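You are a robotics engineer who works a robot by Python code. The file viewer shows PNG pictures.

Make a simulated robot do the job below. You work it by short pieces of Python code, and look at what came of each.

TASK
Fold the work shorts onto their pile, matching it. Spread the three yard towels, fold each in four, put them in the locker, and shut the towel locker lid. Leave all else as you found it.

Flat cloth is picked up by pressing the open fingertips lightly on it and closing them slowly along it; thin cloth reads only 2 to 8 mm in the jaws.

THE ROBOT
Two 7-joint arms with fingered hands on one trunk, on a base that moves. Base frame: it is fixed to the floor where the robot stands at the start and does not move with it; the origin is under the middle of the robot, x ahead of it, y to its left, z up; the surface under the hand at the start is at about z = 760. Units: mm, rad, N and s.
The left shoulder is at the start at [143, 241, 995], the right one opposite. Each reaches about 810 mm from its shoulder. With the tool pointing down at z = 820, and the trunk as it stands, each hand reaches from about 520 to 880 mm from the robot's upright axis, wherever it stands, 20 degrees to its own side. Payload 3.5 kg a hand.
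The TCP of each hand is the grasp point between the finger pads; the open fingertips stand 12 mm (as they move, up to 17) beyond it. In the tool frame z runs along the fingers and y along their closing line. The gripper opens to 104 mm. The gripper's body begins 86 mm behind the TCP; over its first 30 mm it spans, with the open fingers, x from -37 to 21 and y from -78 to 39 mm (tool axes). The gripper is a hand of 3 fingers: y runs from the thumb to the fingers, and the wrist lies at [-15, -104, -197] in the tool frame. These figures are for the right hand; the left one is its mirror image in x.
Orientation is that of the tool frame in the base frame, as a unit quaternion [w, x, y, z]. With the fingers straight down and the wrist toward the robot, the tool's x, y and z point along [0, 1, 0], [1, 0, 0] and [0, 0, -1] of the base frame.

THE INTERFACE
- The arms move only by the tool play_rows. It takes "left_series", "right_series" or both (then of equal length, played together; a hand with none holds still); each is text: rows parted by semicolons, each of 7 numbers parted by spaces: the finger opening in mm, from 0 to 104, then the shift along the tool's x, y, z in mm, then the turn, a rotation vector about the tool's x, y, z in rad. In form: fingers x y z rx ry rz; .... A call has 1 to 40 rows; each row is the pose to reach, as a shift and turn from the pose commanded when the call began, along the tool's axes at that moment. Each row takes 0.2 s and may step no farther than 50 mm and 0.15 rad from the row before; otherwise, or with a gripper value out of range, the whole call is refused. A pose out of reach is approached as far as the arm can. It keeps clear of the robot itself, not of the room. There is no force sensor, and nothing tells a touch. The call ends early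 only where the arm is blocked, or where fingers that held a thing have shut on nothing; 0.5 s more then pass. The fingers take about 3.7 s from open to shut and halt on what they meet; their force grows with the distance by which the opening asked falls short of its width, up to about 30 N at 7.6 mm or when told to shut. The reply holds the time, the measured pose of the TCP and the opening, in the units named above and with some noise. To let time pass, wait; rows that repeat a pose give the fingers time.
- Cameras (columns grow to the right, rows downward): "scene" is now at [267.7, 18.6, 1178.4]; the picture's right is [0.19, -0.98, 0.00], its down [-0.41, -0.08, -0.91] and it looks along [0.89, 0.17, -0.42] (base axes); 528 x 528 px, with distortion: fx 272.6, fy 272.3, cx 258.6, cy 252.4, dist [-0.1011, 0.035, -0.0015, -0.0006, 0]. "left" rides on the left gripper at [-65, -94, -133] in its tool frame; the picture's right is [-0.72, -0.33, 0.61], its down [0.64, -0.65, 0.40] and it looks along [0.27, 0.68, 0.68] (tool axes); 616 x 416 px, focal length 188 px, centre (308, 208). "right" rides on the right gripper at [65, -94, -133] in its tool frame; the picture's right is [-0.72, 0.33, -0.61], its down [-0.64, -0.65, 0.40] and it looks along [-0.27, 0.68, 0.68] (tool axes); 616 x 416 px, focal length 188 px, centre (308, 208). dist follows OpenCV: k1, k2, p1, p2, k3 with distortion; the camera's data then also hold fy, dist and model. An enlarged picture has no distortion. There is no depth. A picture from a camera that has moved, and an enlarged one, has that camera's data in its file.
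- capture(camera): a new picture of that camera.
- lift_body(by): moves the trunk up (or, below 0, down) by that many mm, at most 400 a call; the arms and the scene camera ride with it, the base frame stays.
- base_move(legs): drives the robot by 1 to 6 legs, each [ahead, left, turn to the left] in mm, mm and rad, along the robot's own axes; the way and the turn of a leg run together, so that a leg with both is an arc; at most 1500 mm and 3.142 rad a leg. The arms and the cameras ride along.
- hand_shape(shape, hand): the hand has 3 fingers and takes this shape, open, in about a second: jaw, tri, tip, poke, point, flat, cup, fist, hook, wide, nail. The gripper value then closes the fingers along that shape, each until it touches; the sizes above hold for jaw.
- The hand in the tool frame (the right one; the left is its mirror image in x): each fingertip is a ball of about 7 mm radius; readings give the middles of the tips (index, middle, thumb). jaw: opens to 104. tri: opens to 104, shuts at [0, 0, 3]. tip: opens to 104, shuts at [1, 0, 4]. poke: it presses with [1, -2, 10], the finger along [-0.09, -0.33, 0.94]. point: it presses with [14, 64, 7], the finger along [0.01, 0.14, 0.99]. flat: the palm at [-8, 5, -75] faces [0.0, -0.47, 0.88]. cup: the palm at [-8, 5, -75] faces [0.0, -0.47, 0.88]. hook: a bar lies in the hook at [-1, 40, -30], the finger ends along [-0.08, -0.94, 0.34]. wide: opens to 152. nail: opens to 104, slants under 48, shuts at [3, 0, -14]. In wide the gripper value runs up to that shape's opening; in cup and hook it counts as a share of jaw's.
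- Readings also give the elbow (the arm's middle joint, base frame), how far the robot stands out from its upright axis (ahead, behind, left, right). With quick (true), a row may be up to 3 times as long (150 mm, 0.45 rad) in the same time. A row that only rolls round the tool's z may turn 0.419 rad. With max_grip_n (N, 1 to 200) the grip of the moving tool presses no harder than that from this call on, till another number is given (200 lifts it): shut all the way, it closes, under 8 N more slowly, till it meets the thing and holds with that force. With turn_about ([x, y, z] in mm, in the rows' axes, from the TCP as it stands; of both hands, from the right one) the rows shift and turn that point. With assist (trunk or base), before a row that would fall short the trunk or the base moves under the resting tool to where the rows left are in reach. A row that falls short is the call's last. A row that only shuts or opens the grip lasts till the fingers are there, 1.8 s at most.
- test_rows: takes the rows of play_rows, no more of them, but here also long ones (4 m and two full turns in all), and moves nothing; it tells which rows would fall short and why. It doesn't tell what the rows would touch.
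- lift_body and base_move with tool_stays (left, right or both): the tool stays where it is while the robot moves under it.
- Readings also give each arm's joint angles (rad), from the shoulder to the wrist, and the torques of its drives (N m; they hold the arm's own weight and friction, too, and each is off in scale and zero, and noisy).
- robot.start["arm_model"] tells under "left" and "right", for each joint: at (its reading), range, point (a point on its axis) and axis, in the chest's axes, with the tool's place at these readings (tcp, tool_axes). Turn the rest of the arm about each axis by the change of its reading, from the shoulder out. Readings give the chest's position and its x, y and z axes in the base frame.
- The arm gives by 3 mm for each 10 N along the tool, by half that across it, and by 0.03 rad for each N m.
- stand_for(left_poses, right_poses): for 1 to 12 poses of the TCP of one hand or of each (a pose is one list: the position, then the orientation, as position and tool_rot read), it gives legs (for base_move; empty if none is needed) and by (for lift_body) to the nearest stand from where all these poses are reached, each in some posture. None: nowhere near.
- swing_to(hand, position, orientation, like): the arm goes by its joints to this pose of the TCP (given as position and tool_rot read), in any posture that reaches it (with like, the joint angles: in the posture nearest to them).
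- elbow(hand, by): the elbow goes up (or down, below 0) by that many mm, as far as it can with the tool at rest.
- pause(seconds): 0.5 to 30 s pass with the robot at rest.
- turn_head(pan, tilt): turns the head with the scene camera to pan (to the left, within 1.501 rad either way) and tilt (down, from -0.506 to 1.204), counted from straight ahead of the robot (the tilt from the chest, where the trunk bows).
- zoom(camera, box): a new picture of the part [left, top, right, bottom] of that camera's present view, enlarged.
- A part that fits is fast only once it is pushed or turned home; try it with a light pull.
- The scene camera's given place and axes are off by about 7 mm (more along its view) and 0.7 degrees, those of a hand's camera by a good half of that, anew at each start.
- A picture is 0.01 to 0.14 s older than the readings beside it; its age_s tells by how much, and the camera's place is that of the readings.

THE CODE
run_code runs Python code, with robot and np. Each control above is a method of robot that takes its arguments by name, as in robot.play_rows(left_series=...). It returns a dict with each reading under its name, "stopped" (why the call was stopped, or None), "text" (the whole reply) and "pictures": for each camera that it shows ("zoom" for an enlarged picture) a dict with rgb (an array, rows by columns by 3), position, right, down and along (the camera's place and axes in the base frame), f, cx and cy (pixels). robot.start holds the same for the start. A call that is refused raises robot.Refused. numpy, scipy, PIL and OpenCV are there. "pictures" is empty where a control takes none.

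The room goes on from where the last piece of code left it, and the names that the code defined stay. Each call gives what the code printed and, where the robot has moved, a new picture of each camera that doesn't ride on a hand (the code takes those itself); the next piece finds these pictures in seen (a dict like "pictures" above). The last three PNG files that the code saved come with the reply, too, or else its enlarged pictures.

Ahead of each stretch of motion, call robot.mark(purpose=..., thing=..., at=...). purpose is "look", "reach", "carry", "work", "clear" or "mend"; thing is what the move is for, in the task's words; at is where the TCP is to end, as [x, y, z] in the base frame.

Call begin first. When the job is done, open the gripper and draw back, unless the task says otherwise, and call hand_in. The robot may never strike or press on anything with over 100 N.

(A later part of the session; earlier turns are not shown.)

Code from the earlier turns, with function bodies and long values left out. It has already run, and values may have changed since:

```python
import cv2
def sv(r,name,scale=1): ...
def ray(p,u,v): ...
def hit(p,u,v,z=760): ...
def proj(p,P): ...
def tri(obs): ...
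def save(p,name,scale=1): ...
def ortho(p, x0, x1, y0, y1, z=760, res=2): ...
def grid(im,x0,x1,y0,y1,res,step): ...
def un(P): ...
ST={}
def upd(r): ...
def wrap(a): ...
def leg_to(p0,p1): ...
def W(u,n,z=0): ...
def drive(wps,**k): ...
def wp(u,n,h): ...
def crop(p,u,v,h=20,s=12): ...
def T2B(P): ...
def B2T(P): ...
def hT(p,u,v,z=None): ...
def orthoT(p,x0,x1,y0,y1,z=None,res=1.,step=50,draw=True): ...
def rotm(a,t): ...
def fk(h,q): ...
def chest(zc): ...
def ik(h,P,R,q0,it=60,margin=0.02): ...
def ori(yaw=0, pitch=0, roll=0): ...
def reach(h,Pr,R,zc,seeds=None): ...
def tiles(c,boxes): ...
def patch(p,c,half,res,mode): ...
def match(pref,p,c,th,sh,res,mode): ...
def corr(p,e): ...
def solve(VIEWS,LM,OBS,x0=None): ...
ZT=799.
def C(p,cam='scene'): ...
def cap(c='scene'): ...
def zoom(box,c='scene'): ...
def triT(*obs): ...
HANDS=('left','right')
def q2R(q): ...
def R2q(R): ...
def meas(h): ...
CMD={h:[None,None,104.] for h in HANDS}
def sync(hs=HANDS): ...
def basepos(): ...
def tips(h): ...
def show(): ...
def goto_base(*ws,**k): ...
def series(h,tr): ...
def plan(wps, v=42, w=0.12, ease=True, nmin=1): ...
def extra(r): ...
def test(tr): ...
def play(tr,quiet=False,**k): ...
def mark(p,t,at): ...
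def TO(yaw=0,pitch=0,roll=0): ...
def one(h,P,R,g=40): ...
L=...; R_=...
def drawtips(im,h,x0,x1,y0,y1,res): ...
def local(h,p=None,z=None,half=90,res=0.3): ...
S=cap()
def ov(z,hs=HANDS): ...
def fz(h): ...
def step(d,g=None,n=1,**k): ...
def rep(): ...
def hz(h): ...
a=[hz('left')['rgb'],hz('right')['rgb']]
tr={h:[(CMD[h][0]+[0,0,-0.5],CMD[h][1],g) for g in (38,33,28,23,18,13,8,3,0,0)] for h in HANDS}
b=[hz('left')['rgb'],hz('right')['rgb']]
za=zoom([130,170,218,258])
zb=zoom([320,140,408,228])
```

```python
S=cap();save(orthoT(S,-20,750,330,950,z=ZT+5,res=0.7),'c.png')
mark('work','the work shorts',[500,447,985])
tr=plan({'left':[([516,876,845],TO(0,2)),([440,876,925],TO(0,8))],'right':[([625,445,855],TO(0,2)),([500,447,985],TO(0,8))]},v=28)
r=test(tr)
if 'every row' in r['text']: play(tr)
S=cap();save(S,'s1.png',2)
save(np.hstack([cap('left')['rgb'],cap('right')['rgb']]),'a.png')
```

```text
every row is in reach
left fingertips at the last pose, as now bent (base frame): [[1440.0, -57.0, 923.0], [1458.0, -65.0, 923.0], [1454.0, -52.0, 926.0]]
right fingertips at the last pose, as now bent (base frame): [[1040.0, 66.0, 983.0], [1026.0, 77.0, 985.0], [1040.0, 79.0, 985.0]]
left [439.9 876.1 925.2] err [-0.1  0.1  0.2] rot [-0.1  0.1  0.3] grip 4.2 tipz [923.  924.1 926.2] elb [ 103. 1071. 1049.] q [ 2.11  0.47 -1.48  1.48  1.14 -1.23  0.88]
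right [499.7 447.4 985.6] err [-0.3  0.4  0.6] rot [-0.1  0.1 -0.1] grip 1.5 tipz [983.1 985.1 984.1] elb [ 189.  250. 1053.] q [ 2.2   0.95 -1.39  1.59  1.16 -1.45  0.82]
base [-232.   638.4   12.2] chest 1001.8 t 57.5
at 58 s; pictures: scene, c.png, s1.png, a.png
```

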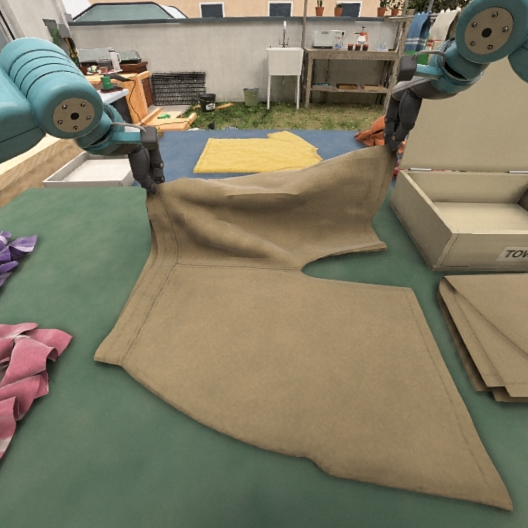

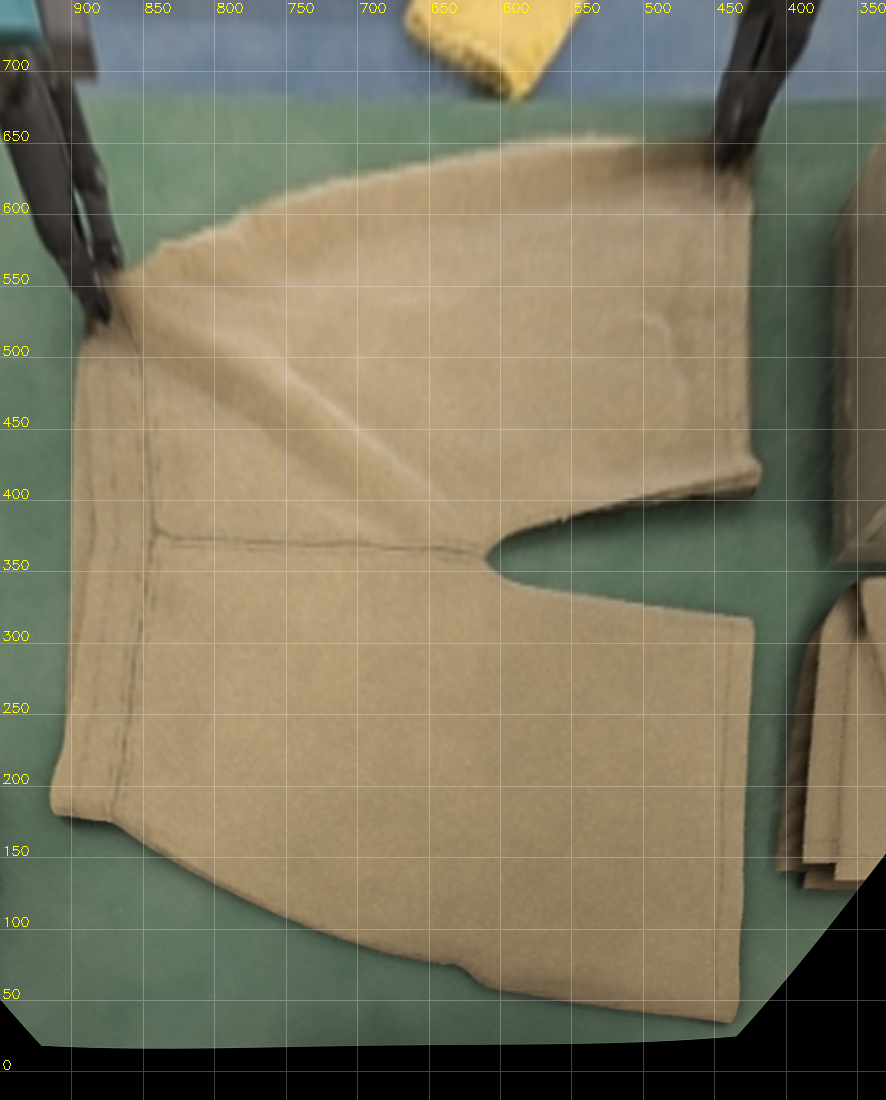

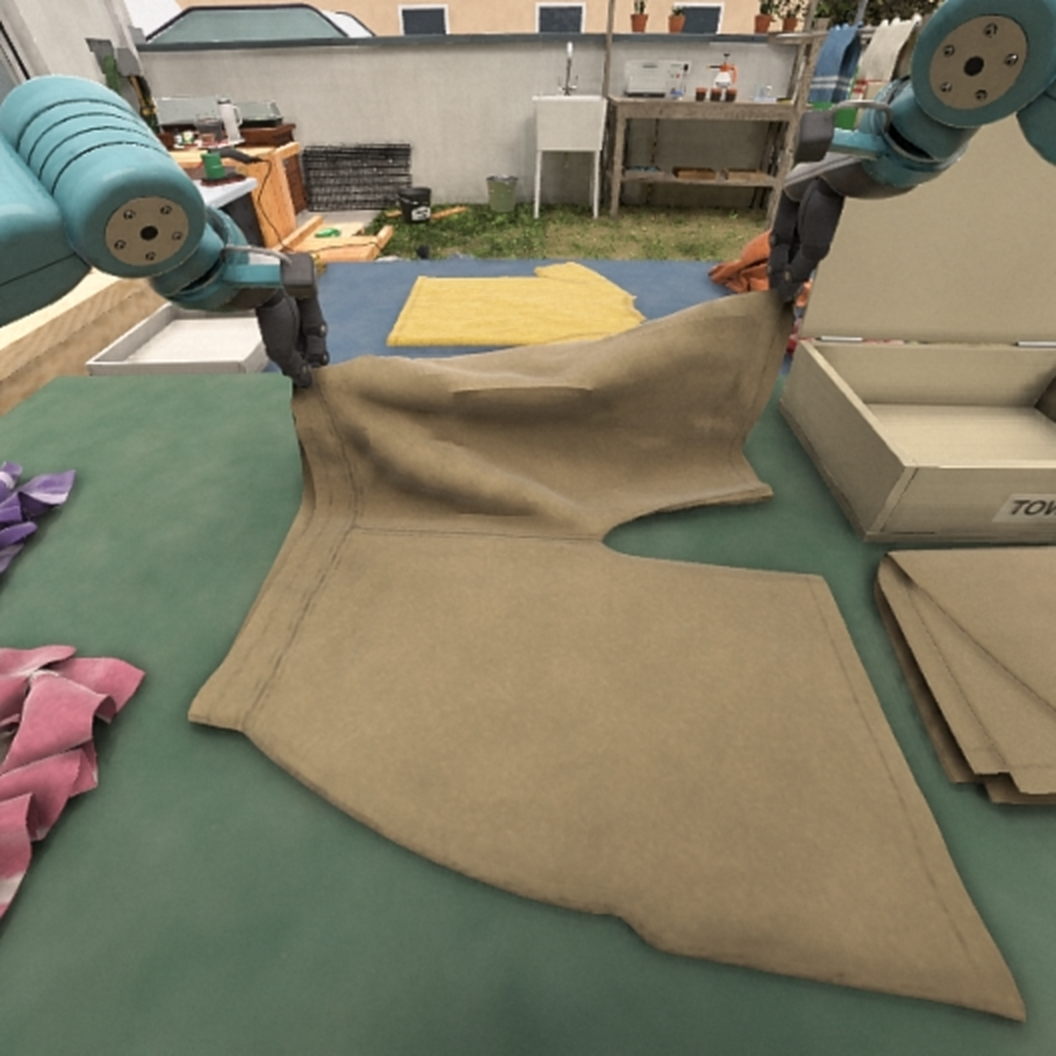

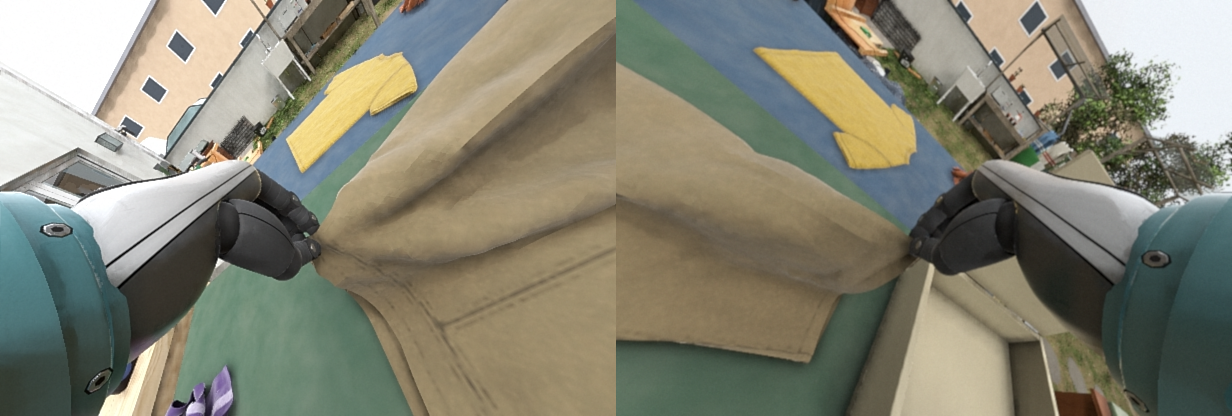

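```python
def reachT(h,P,R,base,zc,seeds=None):
    Rb=rotm([0,0,1],np.radians(base[2]));Pr=Rb.T@(np.array(P,float)-[base[0],base[1],0])
    o=reach(h,Pr,Rb.T@R,zc,seeds)
    if o is None: return None
    return o[0],o[1]@Rb.T+[base[0],base[1],0]
for base in [(-411,824,-2.8),(-413,886,-7.8),(-440,850,-5)]:
    for pit in (0,15,30,45):
        o=reachT('right',[80,465,825],TO(0,pit),base,1000);o2=reachT('left',[215,885,825],TO(0,pit),base,1000)
        print(base,pit,None if o is None else (o[0].round(2),o[1][3].round()),None if o2 is None else (o2[0].round(2),o2[1][3].round()))
save(np.hstack([hz('left')['rgb'],hz('right')['rgb']]),'a.png')
```

```text
(-411, 824, -2.8) 0 (array([ 1.4 ,  1.47, -0.91,  2.32,  1.17, -1.25,  0.82]), array([-241.,  276.,  983.])) (array([ 1.74,  0.48, -1.25,  1.83,  0.84, -1.66,  1.24]), array([  27., 1157.,  951.]))
(-411, 824, -2.8) 15 (array([ 1.26,  1.67, -0.96,  2.48,  0.8 , -0.92,  1.08]), array([-289.,  274., 1010.])) (array([ 1.68,  0.53, -1.31,  2.03,  0.53, -1.65,  1.37]), array([  19., 1171.,  934.]))
(-411, 824, -2.8) 30 None (array([ 1.59,  0.55, -1.4 ,  2.15,  0.15, -1.67,  1.45]), array([   9., 1177.,  908.]))
(-411, 824, -2.8) 45 None (array([ 1.46,  0.55, -1.47,  2.18, -0.28, -1.65,  1.48]), array([  -5., 1179.,  874.]))
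(-413, 886, -7.8) 0 (array([ 1.4 ,  1.4 , -0.9 ,  2.13,  1.23, -1.21,  0.6 ]), array([-271.,  328.,  972.])) (array([ 1.76,  0.43, -1.27,  1.8 ,  0.82, -1.72,  1.34]), array([  56., 1166.,  954.]))
(-413, 886, -7.8) 15 (array([ 1.25,  1.6 , -0.93,  2.29,  0.95, -0.81,  0.82]), array([-323.,  326.,  998.])) (array([ 1.71,  0.46, -1.35,  1.99,  0.52, -1.74,  1.46]), array([  51., 1175.,  939.]))
(-413, 886, -7.8) 30 (array([ 1.19,  1.72, -1.11,  2.39,  0.24, -0.55,  1.4 ]), array([-351.,  330., 1017.])) (array([ 1.63,  0.47, -1.44,  2.11,  0.16, -1.78,  1.52]), array([  45., 1178.,  915.]))
(-413, 886, -7.8) 45 (array([ 1.26,  1.73, -1.41,  2.39, -0.65, -0.63,  2.08]), array([-357.,  330., 1009.])) (array([ 1.52,  0.46, -1.54,  2.13, -0.25, -1.79,  1.54]), array([  35., 1178.,  883.]))
(-440, 850, -5) 0 (array([ 1.44,  1.34, -0.92,  2.14,  1.17, -1.27,  0.69]), array([-256.,  303.,  966.])) (array([ 1.75,  0.43, -1.25,  1.7 ,  0.82, -1.63,  1.21]), array([  14., 1154.,  953.]))
(-440, 850, -5) 15 (array([ 1.29,  1.53, -0.94,  2.31,  0.87, -0.93,  0.92]), array([-305.,  295.,  985.])) (array([ 1.7 ,  0.49, -1.32,  1.91,  0.53, -1.61,  1.35]), array([   7., 1170.,  938.]))
(-440, 850, -5) 30 (array([ 1.16,  1.65, -1.05,  2.41,  0.24, -0.7 ,  1.41]), array([-335.,  296., 1004.])) (array([ 1.61,  0.51, -1.39,  2.04,  0.16, -1.63,  1.44]), array([  -2., 1177.,  912.]))
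(-440, 850, -5) 45 (array([ 1.08,  1.67, -1.22,  2.43, -0.54, -0.76,  1.97]), array([-339.,  296., 1002.])) (array([ 1.48,  0.52, -1.46,  2.07, -0.25, -1.62,  1.49]), array([ -15., 1179.,  878.]))
at 58 s; pictures: a.png
```

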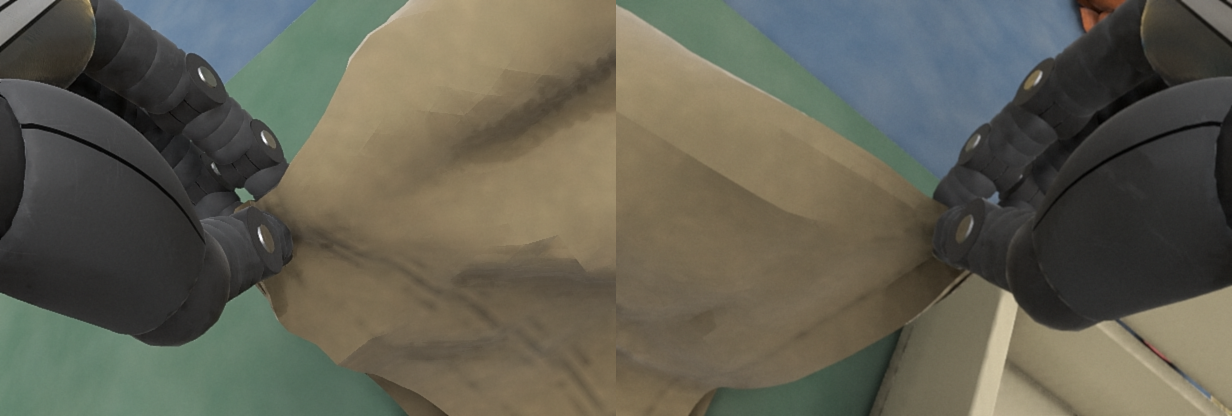

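```python
mark('work','the work shorts',[209,449,985])
goto_base((-420,868,-7));show()
upd(robot.turn_head(pan=-0.2,tilt=0.62))
S=cap();save(S,'s1.png',2)
save(np.hstack([cap('left')['rgb'],cap('right')['rgb']]),'a.png')
```

```text
[[-178.15  239.05   -0.34]]
[1817.5, 730.6, -2.127] want [1811.805  729.149   -2.134]
left [292.3 875.8 924.9] err [0. 0. 0.] rot [0. 0. 0.] grip 4.2 tipz [922.7 923.8 925.9] elb [  36. 1169. 1049.] q [ 2.11  0.46 -1.48  1.48  1.14 -1.23  0.87]
right [211.4 450.6 985.3] err [0. 0. 0.] rot [0. 0. 0.] grip 1.2 tipz [982.8 984.8 984. ] elb [-146.  364. 1053.] q [ 2.19  0.96 -1.38  1.6   1.16 -1.44  0.82]
base [-423.7  872.5   -6.6] chest 1001.8 t 60.7
at 62 s; pictures: scene, s1.png, a.png
```

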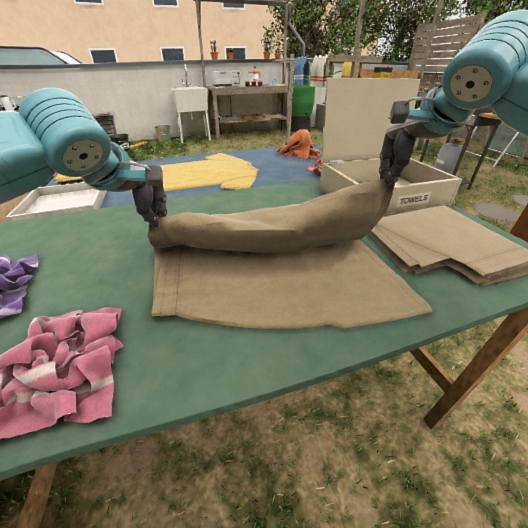

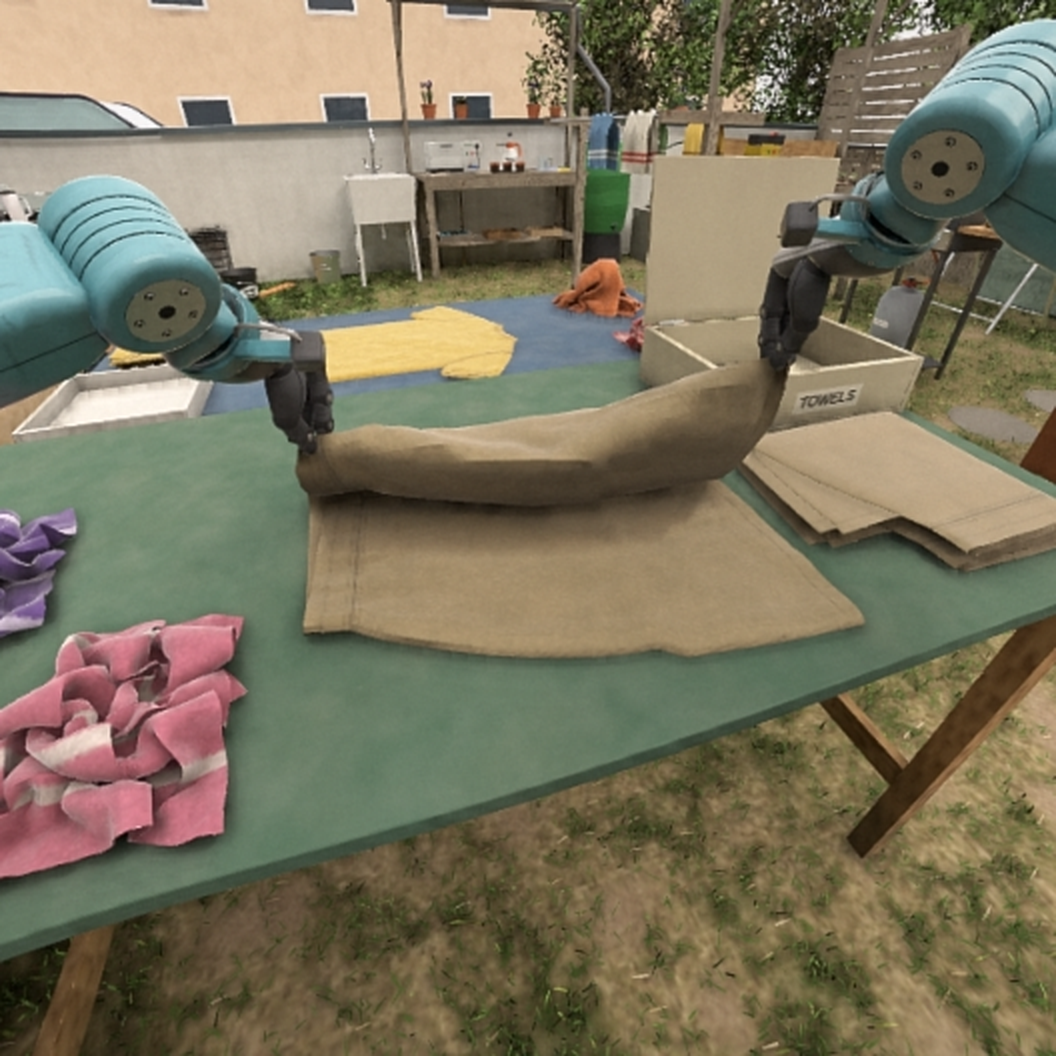

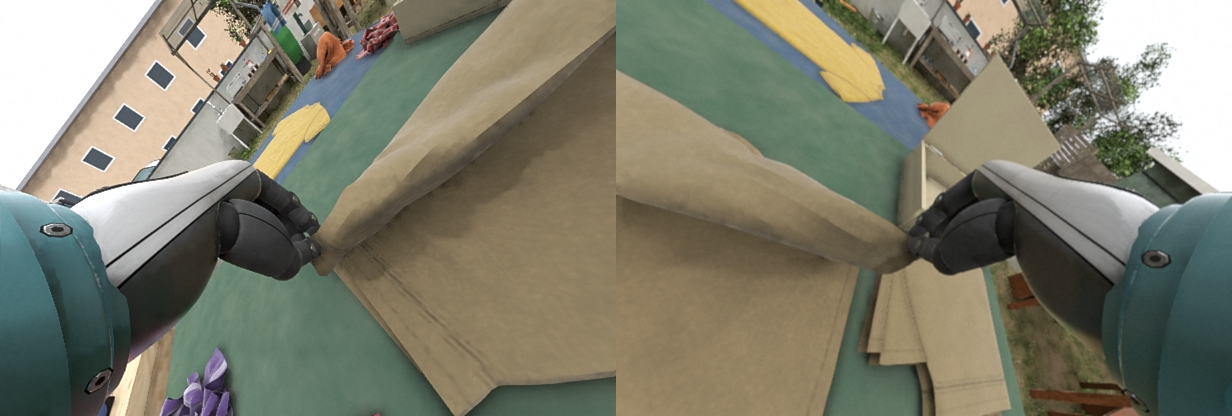

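```python
save(orthoT(S,-20,750,330,950,z=ZT+5,res=0.7),'c.png')
mark('work','the work shorts',[85,460,865])
tr=plan({'left':[([255,880,895],TO(-8,25)),([222,882,850],TO(0,40))],'right':[([140,456,930],TO(-8,22)),([85,460,862],TO(0,36))]},v=22,w=0.1)
r=test(tr)
if 'every row' in r['text']: play(tr)
S=cap();save(S,'s1.png',2)
save(np.hstack([cap('left')['rgb'],cap('right')['rgb']]),'a.png')
```

```text
every row is in reach
left fingertips at the last pose, as now bent (base frame): [[1540.0, 137.0, 853.0], [1556.0, 130.0, 853.0], [1552.0, 143.0, 850.0]]
right fingertips at the last pose, as now bent (base frame): [[1228.0, 436.0, 864.0], [1215.0, 448.0, 863.0], [1228.0, 447.0, 860.0]]
left [221.3 882.  850. ] err [-0.7  0.   0. ] rot [-0.2  0.   0.1] grip 4.2 tipz [853.1 854.2 850. ] elb [  39. 1172.  981.] q [ 1.89  0.48 -1.76  2.11  0.13 -1.72  1.78]
right [ 84.4 460.2 861.6] err [-0.6  0.2 -0.4] rot [0.1 0.3 0.1] grip 1.2 tipz [862.7 862.7 860. ] elb [-362.  316.  998.] q [ 1.78  1.73 -1.59  2.43  0.25 -0.6   1.34]
base [-422.6  870.8   -6.6] chest 1002.1 t 64.3
at 64 s; pictures: scene, c.png, s1.png, a.png
```

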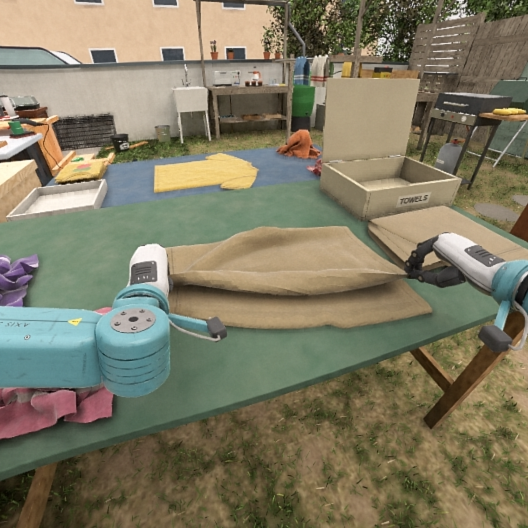

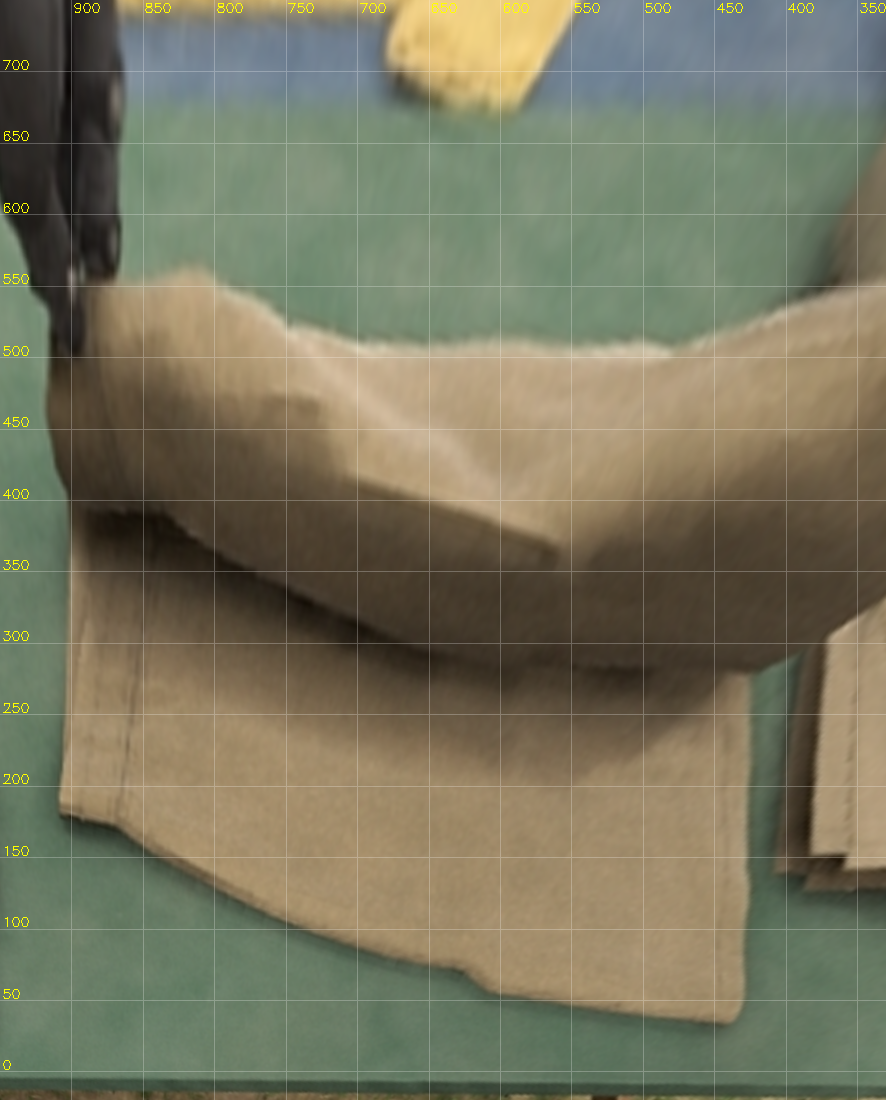

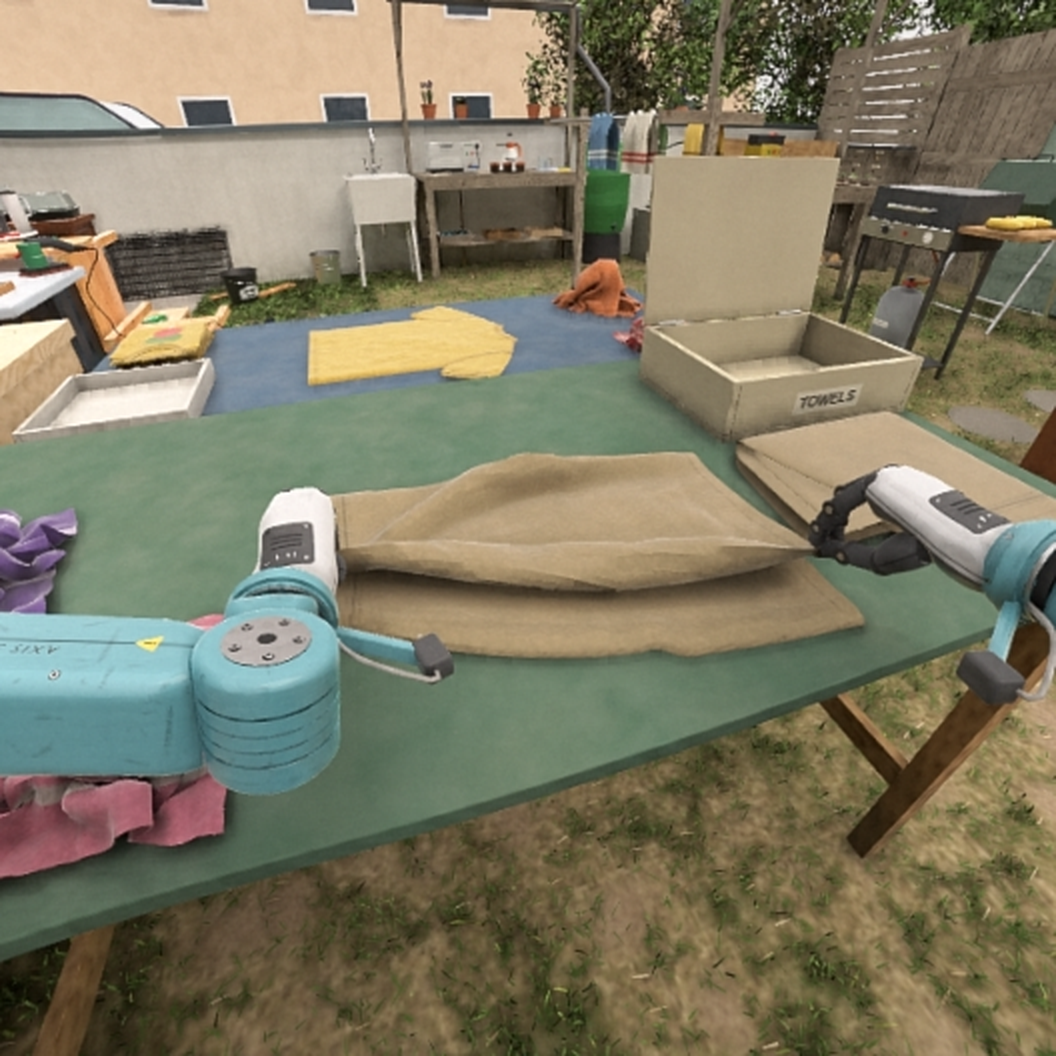

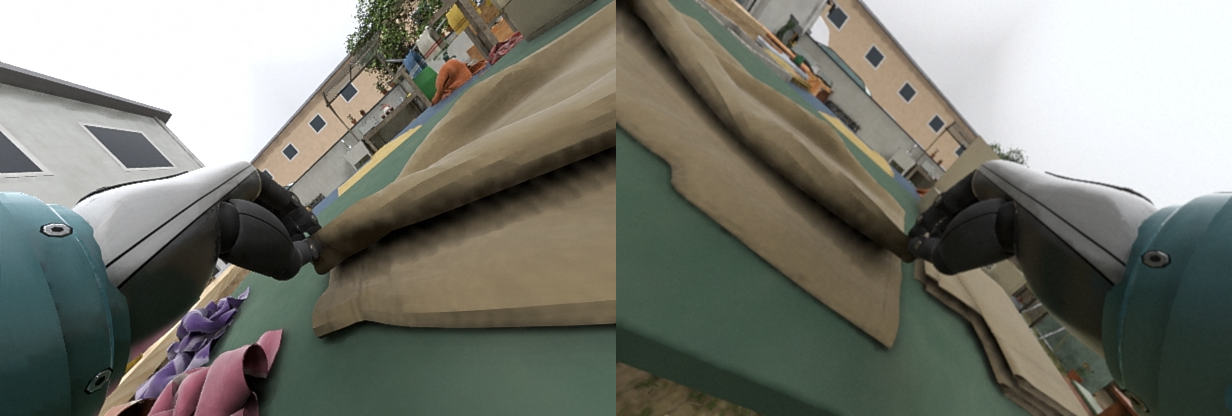

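```python
save(orthoT(S,-20,500,330,950,z=ZT+5,res=0.7),'c.png')
save(np.hstack([local('left',half=120,res=0.4),local('right',half=120,res=0.4)]),'a.png')
z=zoom([150,200,440,350]);save(z,'b.png',2)
```

```text
at 64 s; pictures: c.png, a.png, b.png
```

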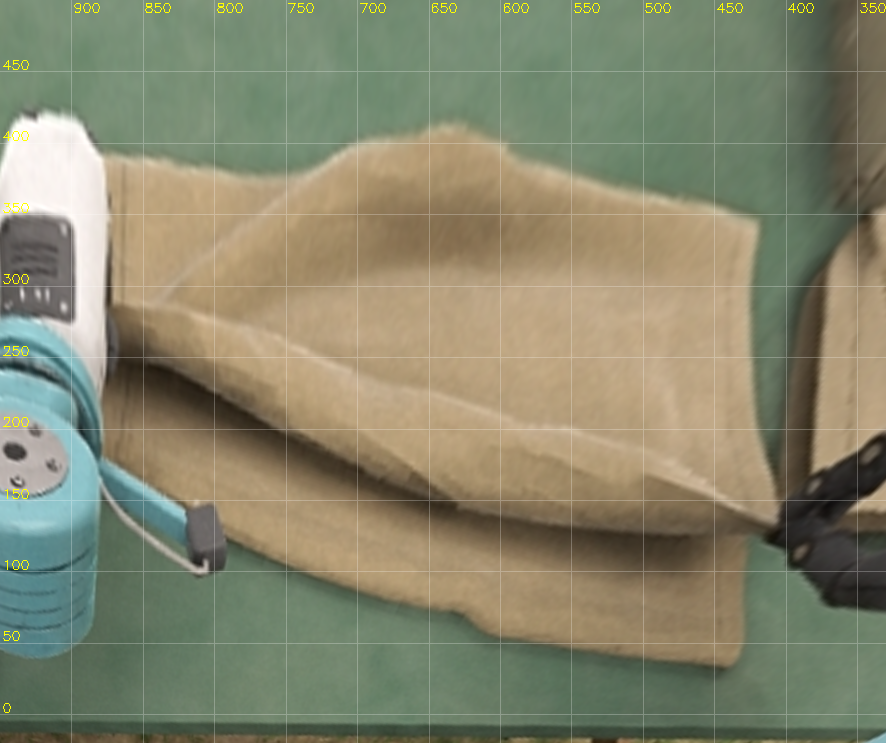

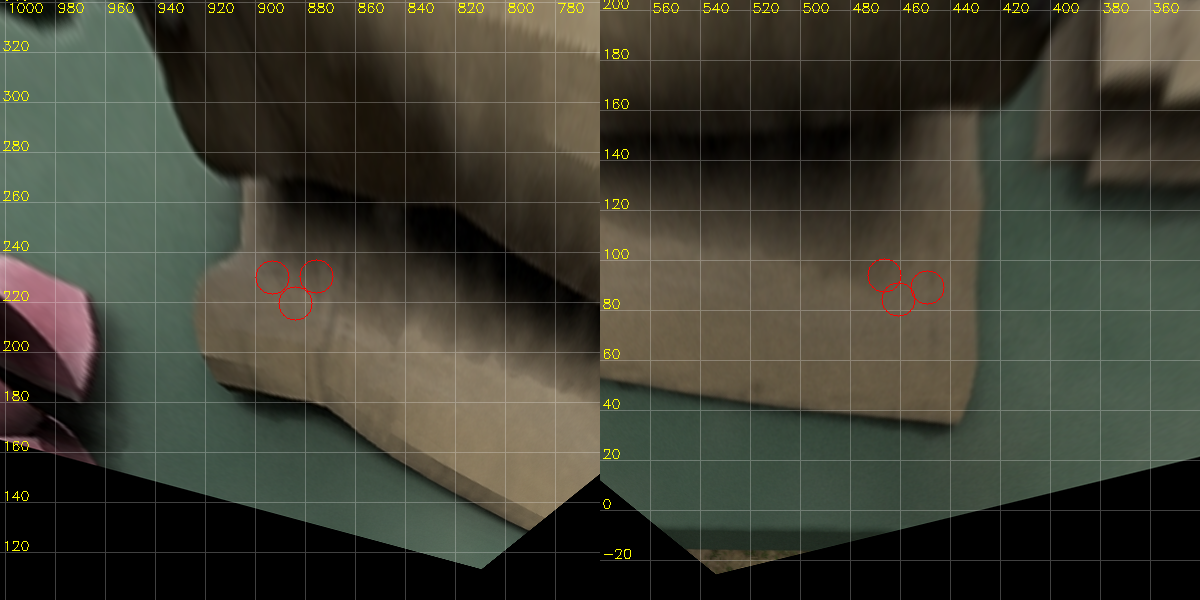

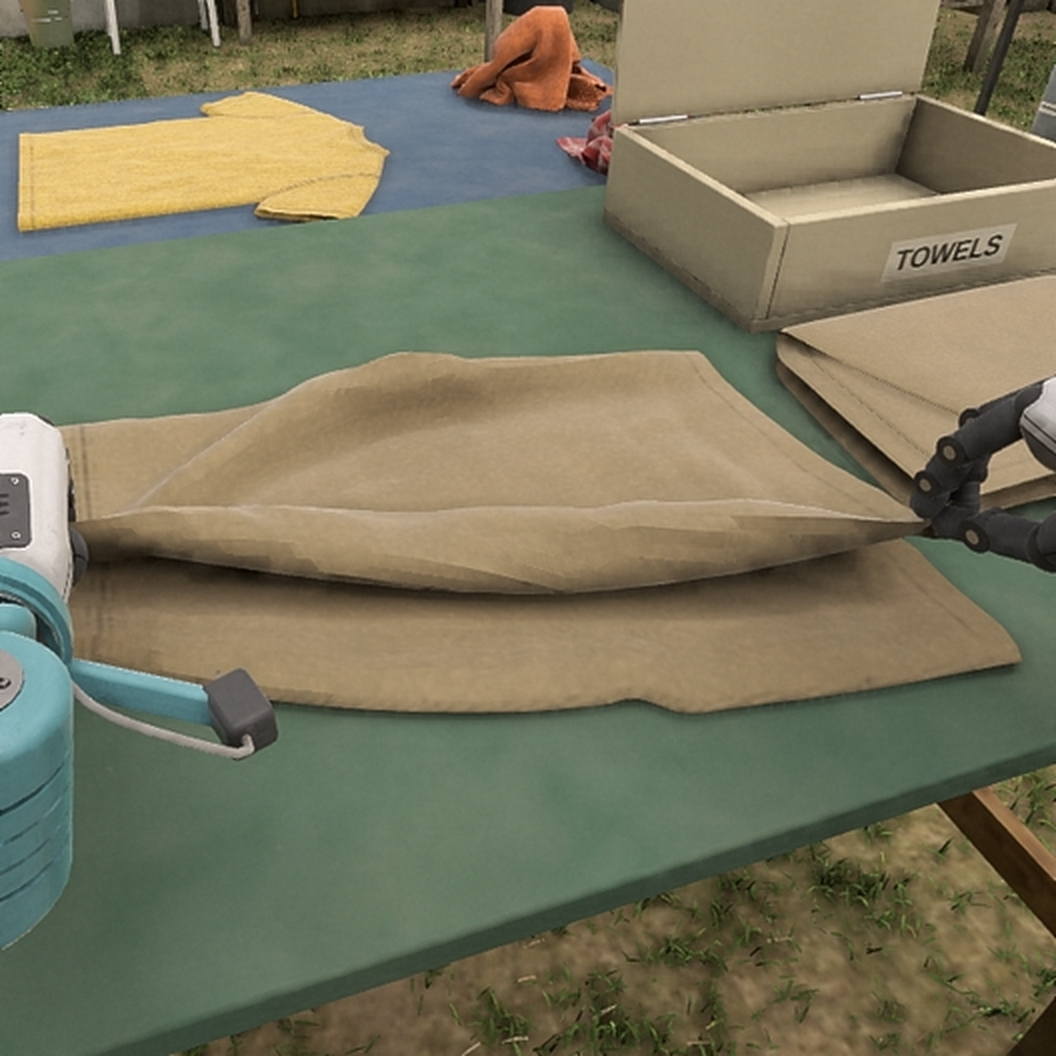

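```python
mark('work','the work shorts',[56,462,828])
tr=plan({'left':[([207,883,828],TO(0,36))],'right':[([56,462,828],TO(0,32))]},v=12,w=0.1)
r=test(tr)
if 'every row' in r['text']: play(tr)
S=cap();save(orthoT(S,-20,500,330,950,z=ZT+8,res=0.7),'c.png')
z=zoom([150,200,440,350]);save(z,'b.png',2)
```

```text
every row is in reach
left fingertips at the last pose, as now bent (base frame): [[1547.0, 150.0, 830.0], [1563.0, 143.0, 831.0], [1560.0, 156.0, 828.0]]
right fingertips at the last pose, as now bent (base frame): [[1243.0, 462.0, 829.0], [1229.0, 473.0, 828.0], [1243.0, 473.0, 826.0]]
left [206.9 882.8 828.1] err [-0.1 -0.2  0.1] rot [-0.1  0.   0. ] grip 4.2 tipz [830.6 831.7 828.2] elb [  39. 1172.  975.] q [ 1.87  0.47 -1.77  2.14  0.18 -1.74  1.79]
right [ 55.8 462.4 827.8] err [-0.2  0.4 -0.2] rot [ 0.   0.1 -0.1] grip 1.2 tipz [828.2 828.6 826.2] elb [-380.  320.  996.] q [ 1.79  1.79 -1.7   2.48  0.2  -0.59  1.35]
base [-422.6  870.8   -6.6] chest 1001.7 t 66.0
at 66 s; pictures: scene, c.png, b.png
```

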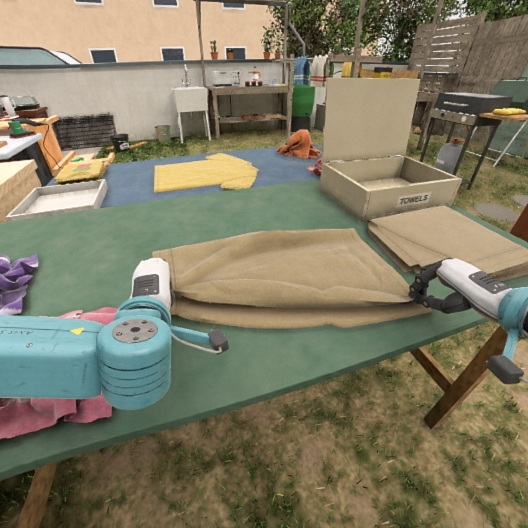

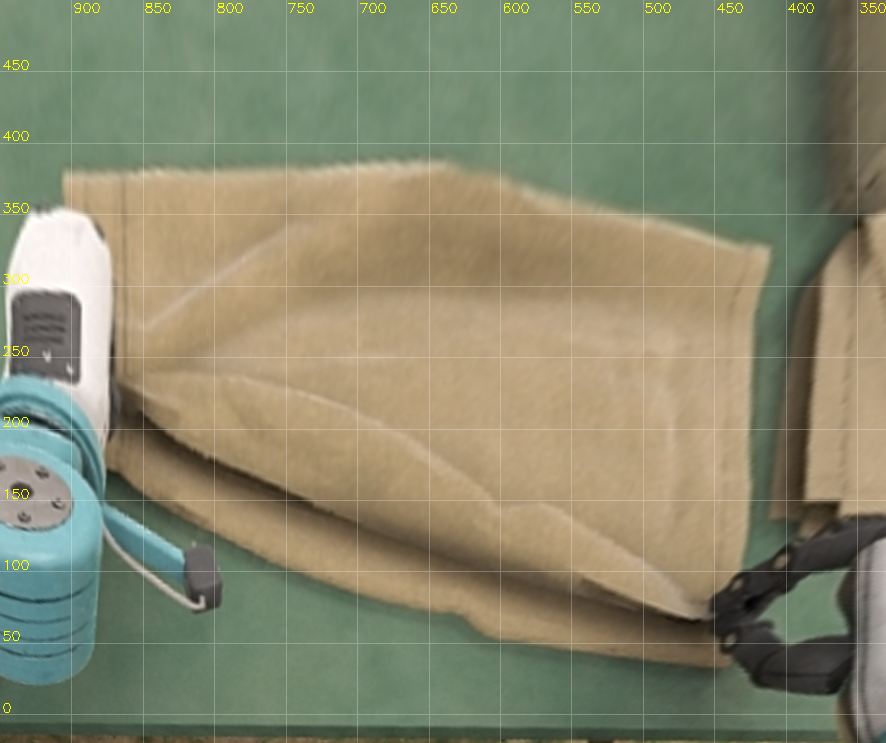

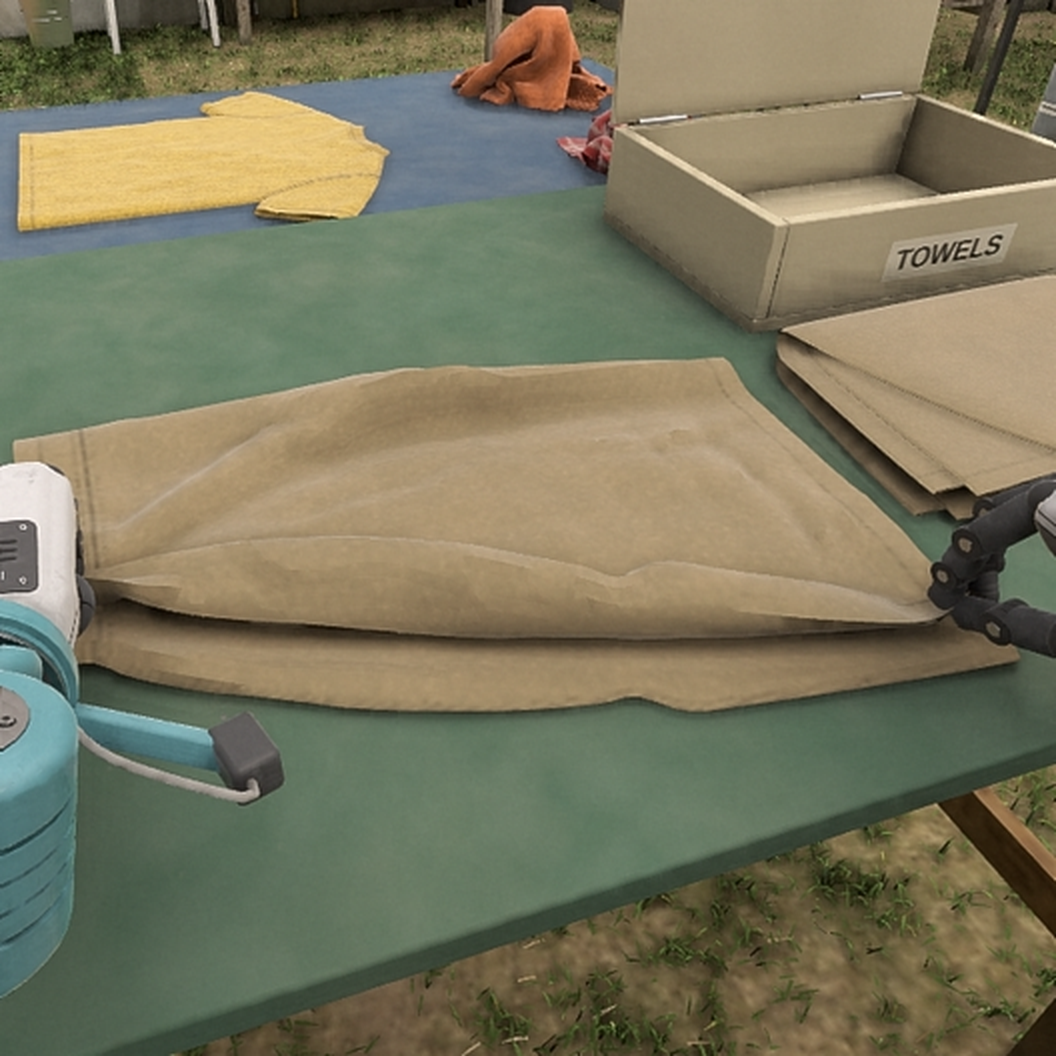

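```python
mark('clear','the work shorts',[30,440,900])
tr={h:[(CMD[h][0]+[0,0,0.7*i],CMD[h][1],g) for i,g in enumerate((8,13,18,24,30))] for h in HANDS}
t0={h:list(CMD[h]) for h in HANDS}
for h in HANDS: CMD[h]=list(tr[h][-1])
t2=plan({'left':[([178,888,842],TO(0,32),34),([160,895,905],TO(0,15),44)],'right':[([30,452,842],TO(0,24),34),([20,440,905],TO(0,8),44)]},v=22,w=0.1)
CMD.update(t0); tr={h:tr[h]+t2[h] for h in HANDS}
r=test(tr)
if 'every row' in r['text']: play(tr)
S=cap();save(orthoT(S,-20,500,330,950,z=ZT+8,res=0.7),'c.png')
z=zoom([150,200,440,350]);save(z,'b.png',2)
save(np.hstack([cap('left')['rgb'],cap('right')['rgb']]),'a.png')
```

```text
every row is in reach
left fingertips at the last pose, as now bent (base frame): [[1578.0, 187.0, 903.0], [1594.0, 180.0, 904.0], [1591.0, 193.0, 906.0]]
right fingertips at the last pose, as now bent (base frame): [[1238.0, 504.0, 902.0], [1225.0, 515.0, 903.0], [1238.0, 515.0, 904.0]]
left [159.3 895.2 905.1] err [-0.7  0.2  0.1] rot [-0.2  0.1 -0.3] grip 43.8 tipz [908.5 908.8 895.8] elb [  33. 1187. 1029.] q [ 2.03  0.53 -1.41  2.16  0.85 -1.79  1.59]
right [ 19.9 440.7 905.2] err [-0.1  0.7  0.2] rot [0.  0.  0.1] grip 42.6 tipz [905.4 905.1 898.7] elb [-359.  316. 1015.] q [ 1.68  1.72 -0.98  2.31  1.44 -1.12  0.56]
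base [-422.6  870.8   -6.6] chest 1001.7 t 70.2
at 70 s; pictures: scene, c.png, b.png, a.png
```

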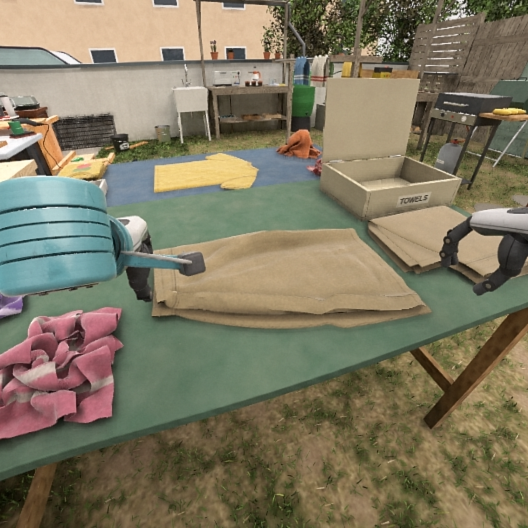

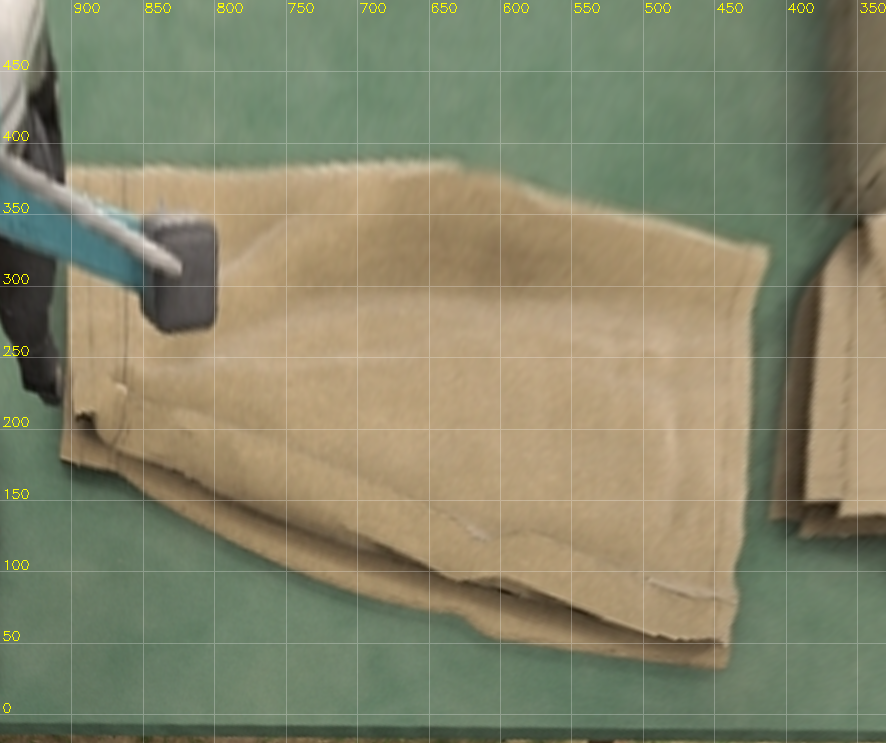

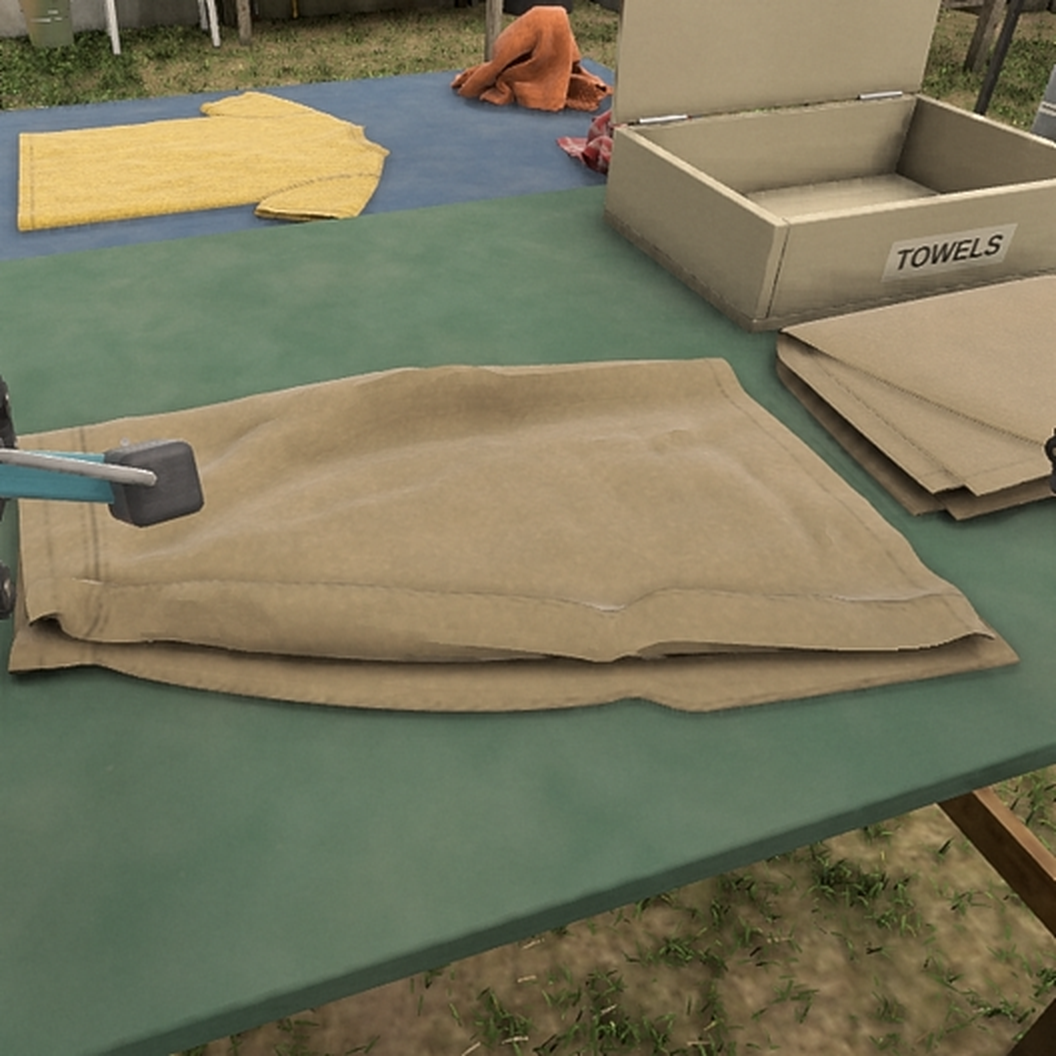

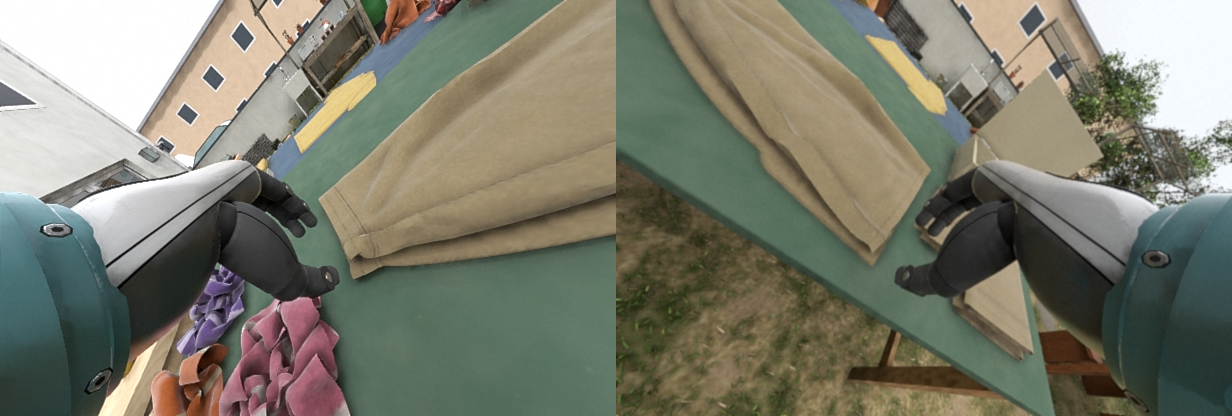

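```python
save(zoom([310,170,440,290],'left'),'a.png',1.8)
save(zoom([130,120,330,280],'right'),'b.png',1.8)
save(np.hstack([zoom([145,255,235,345])['rgb'],zoom([345,255,435,345])['rgb']]),'c.png',1.4)
```

```text
at 70 s; pictures: a.png, b.png, c.png
```

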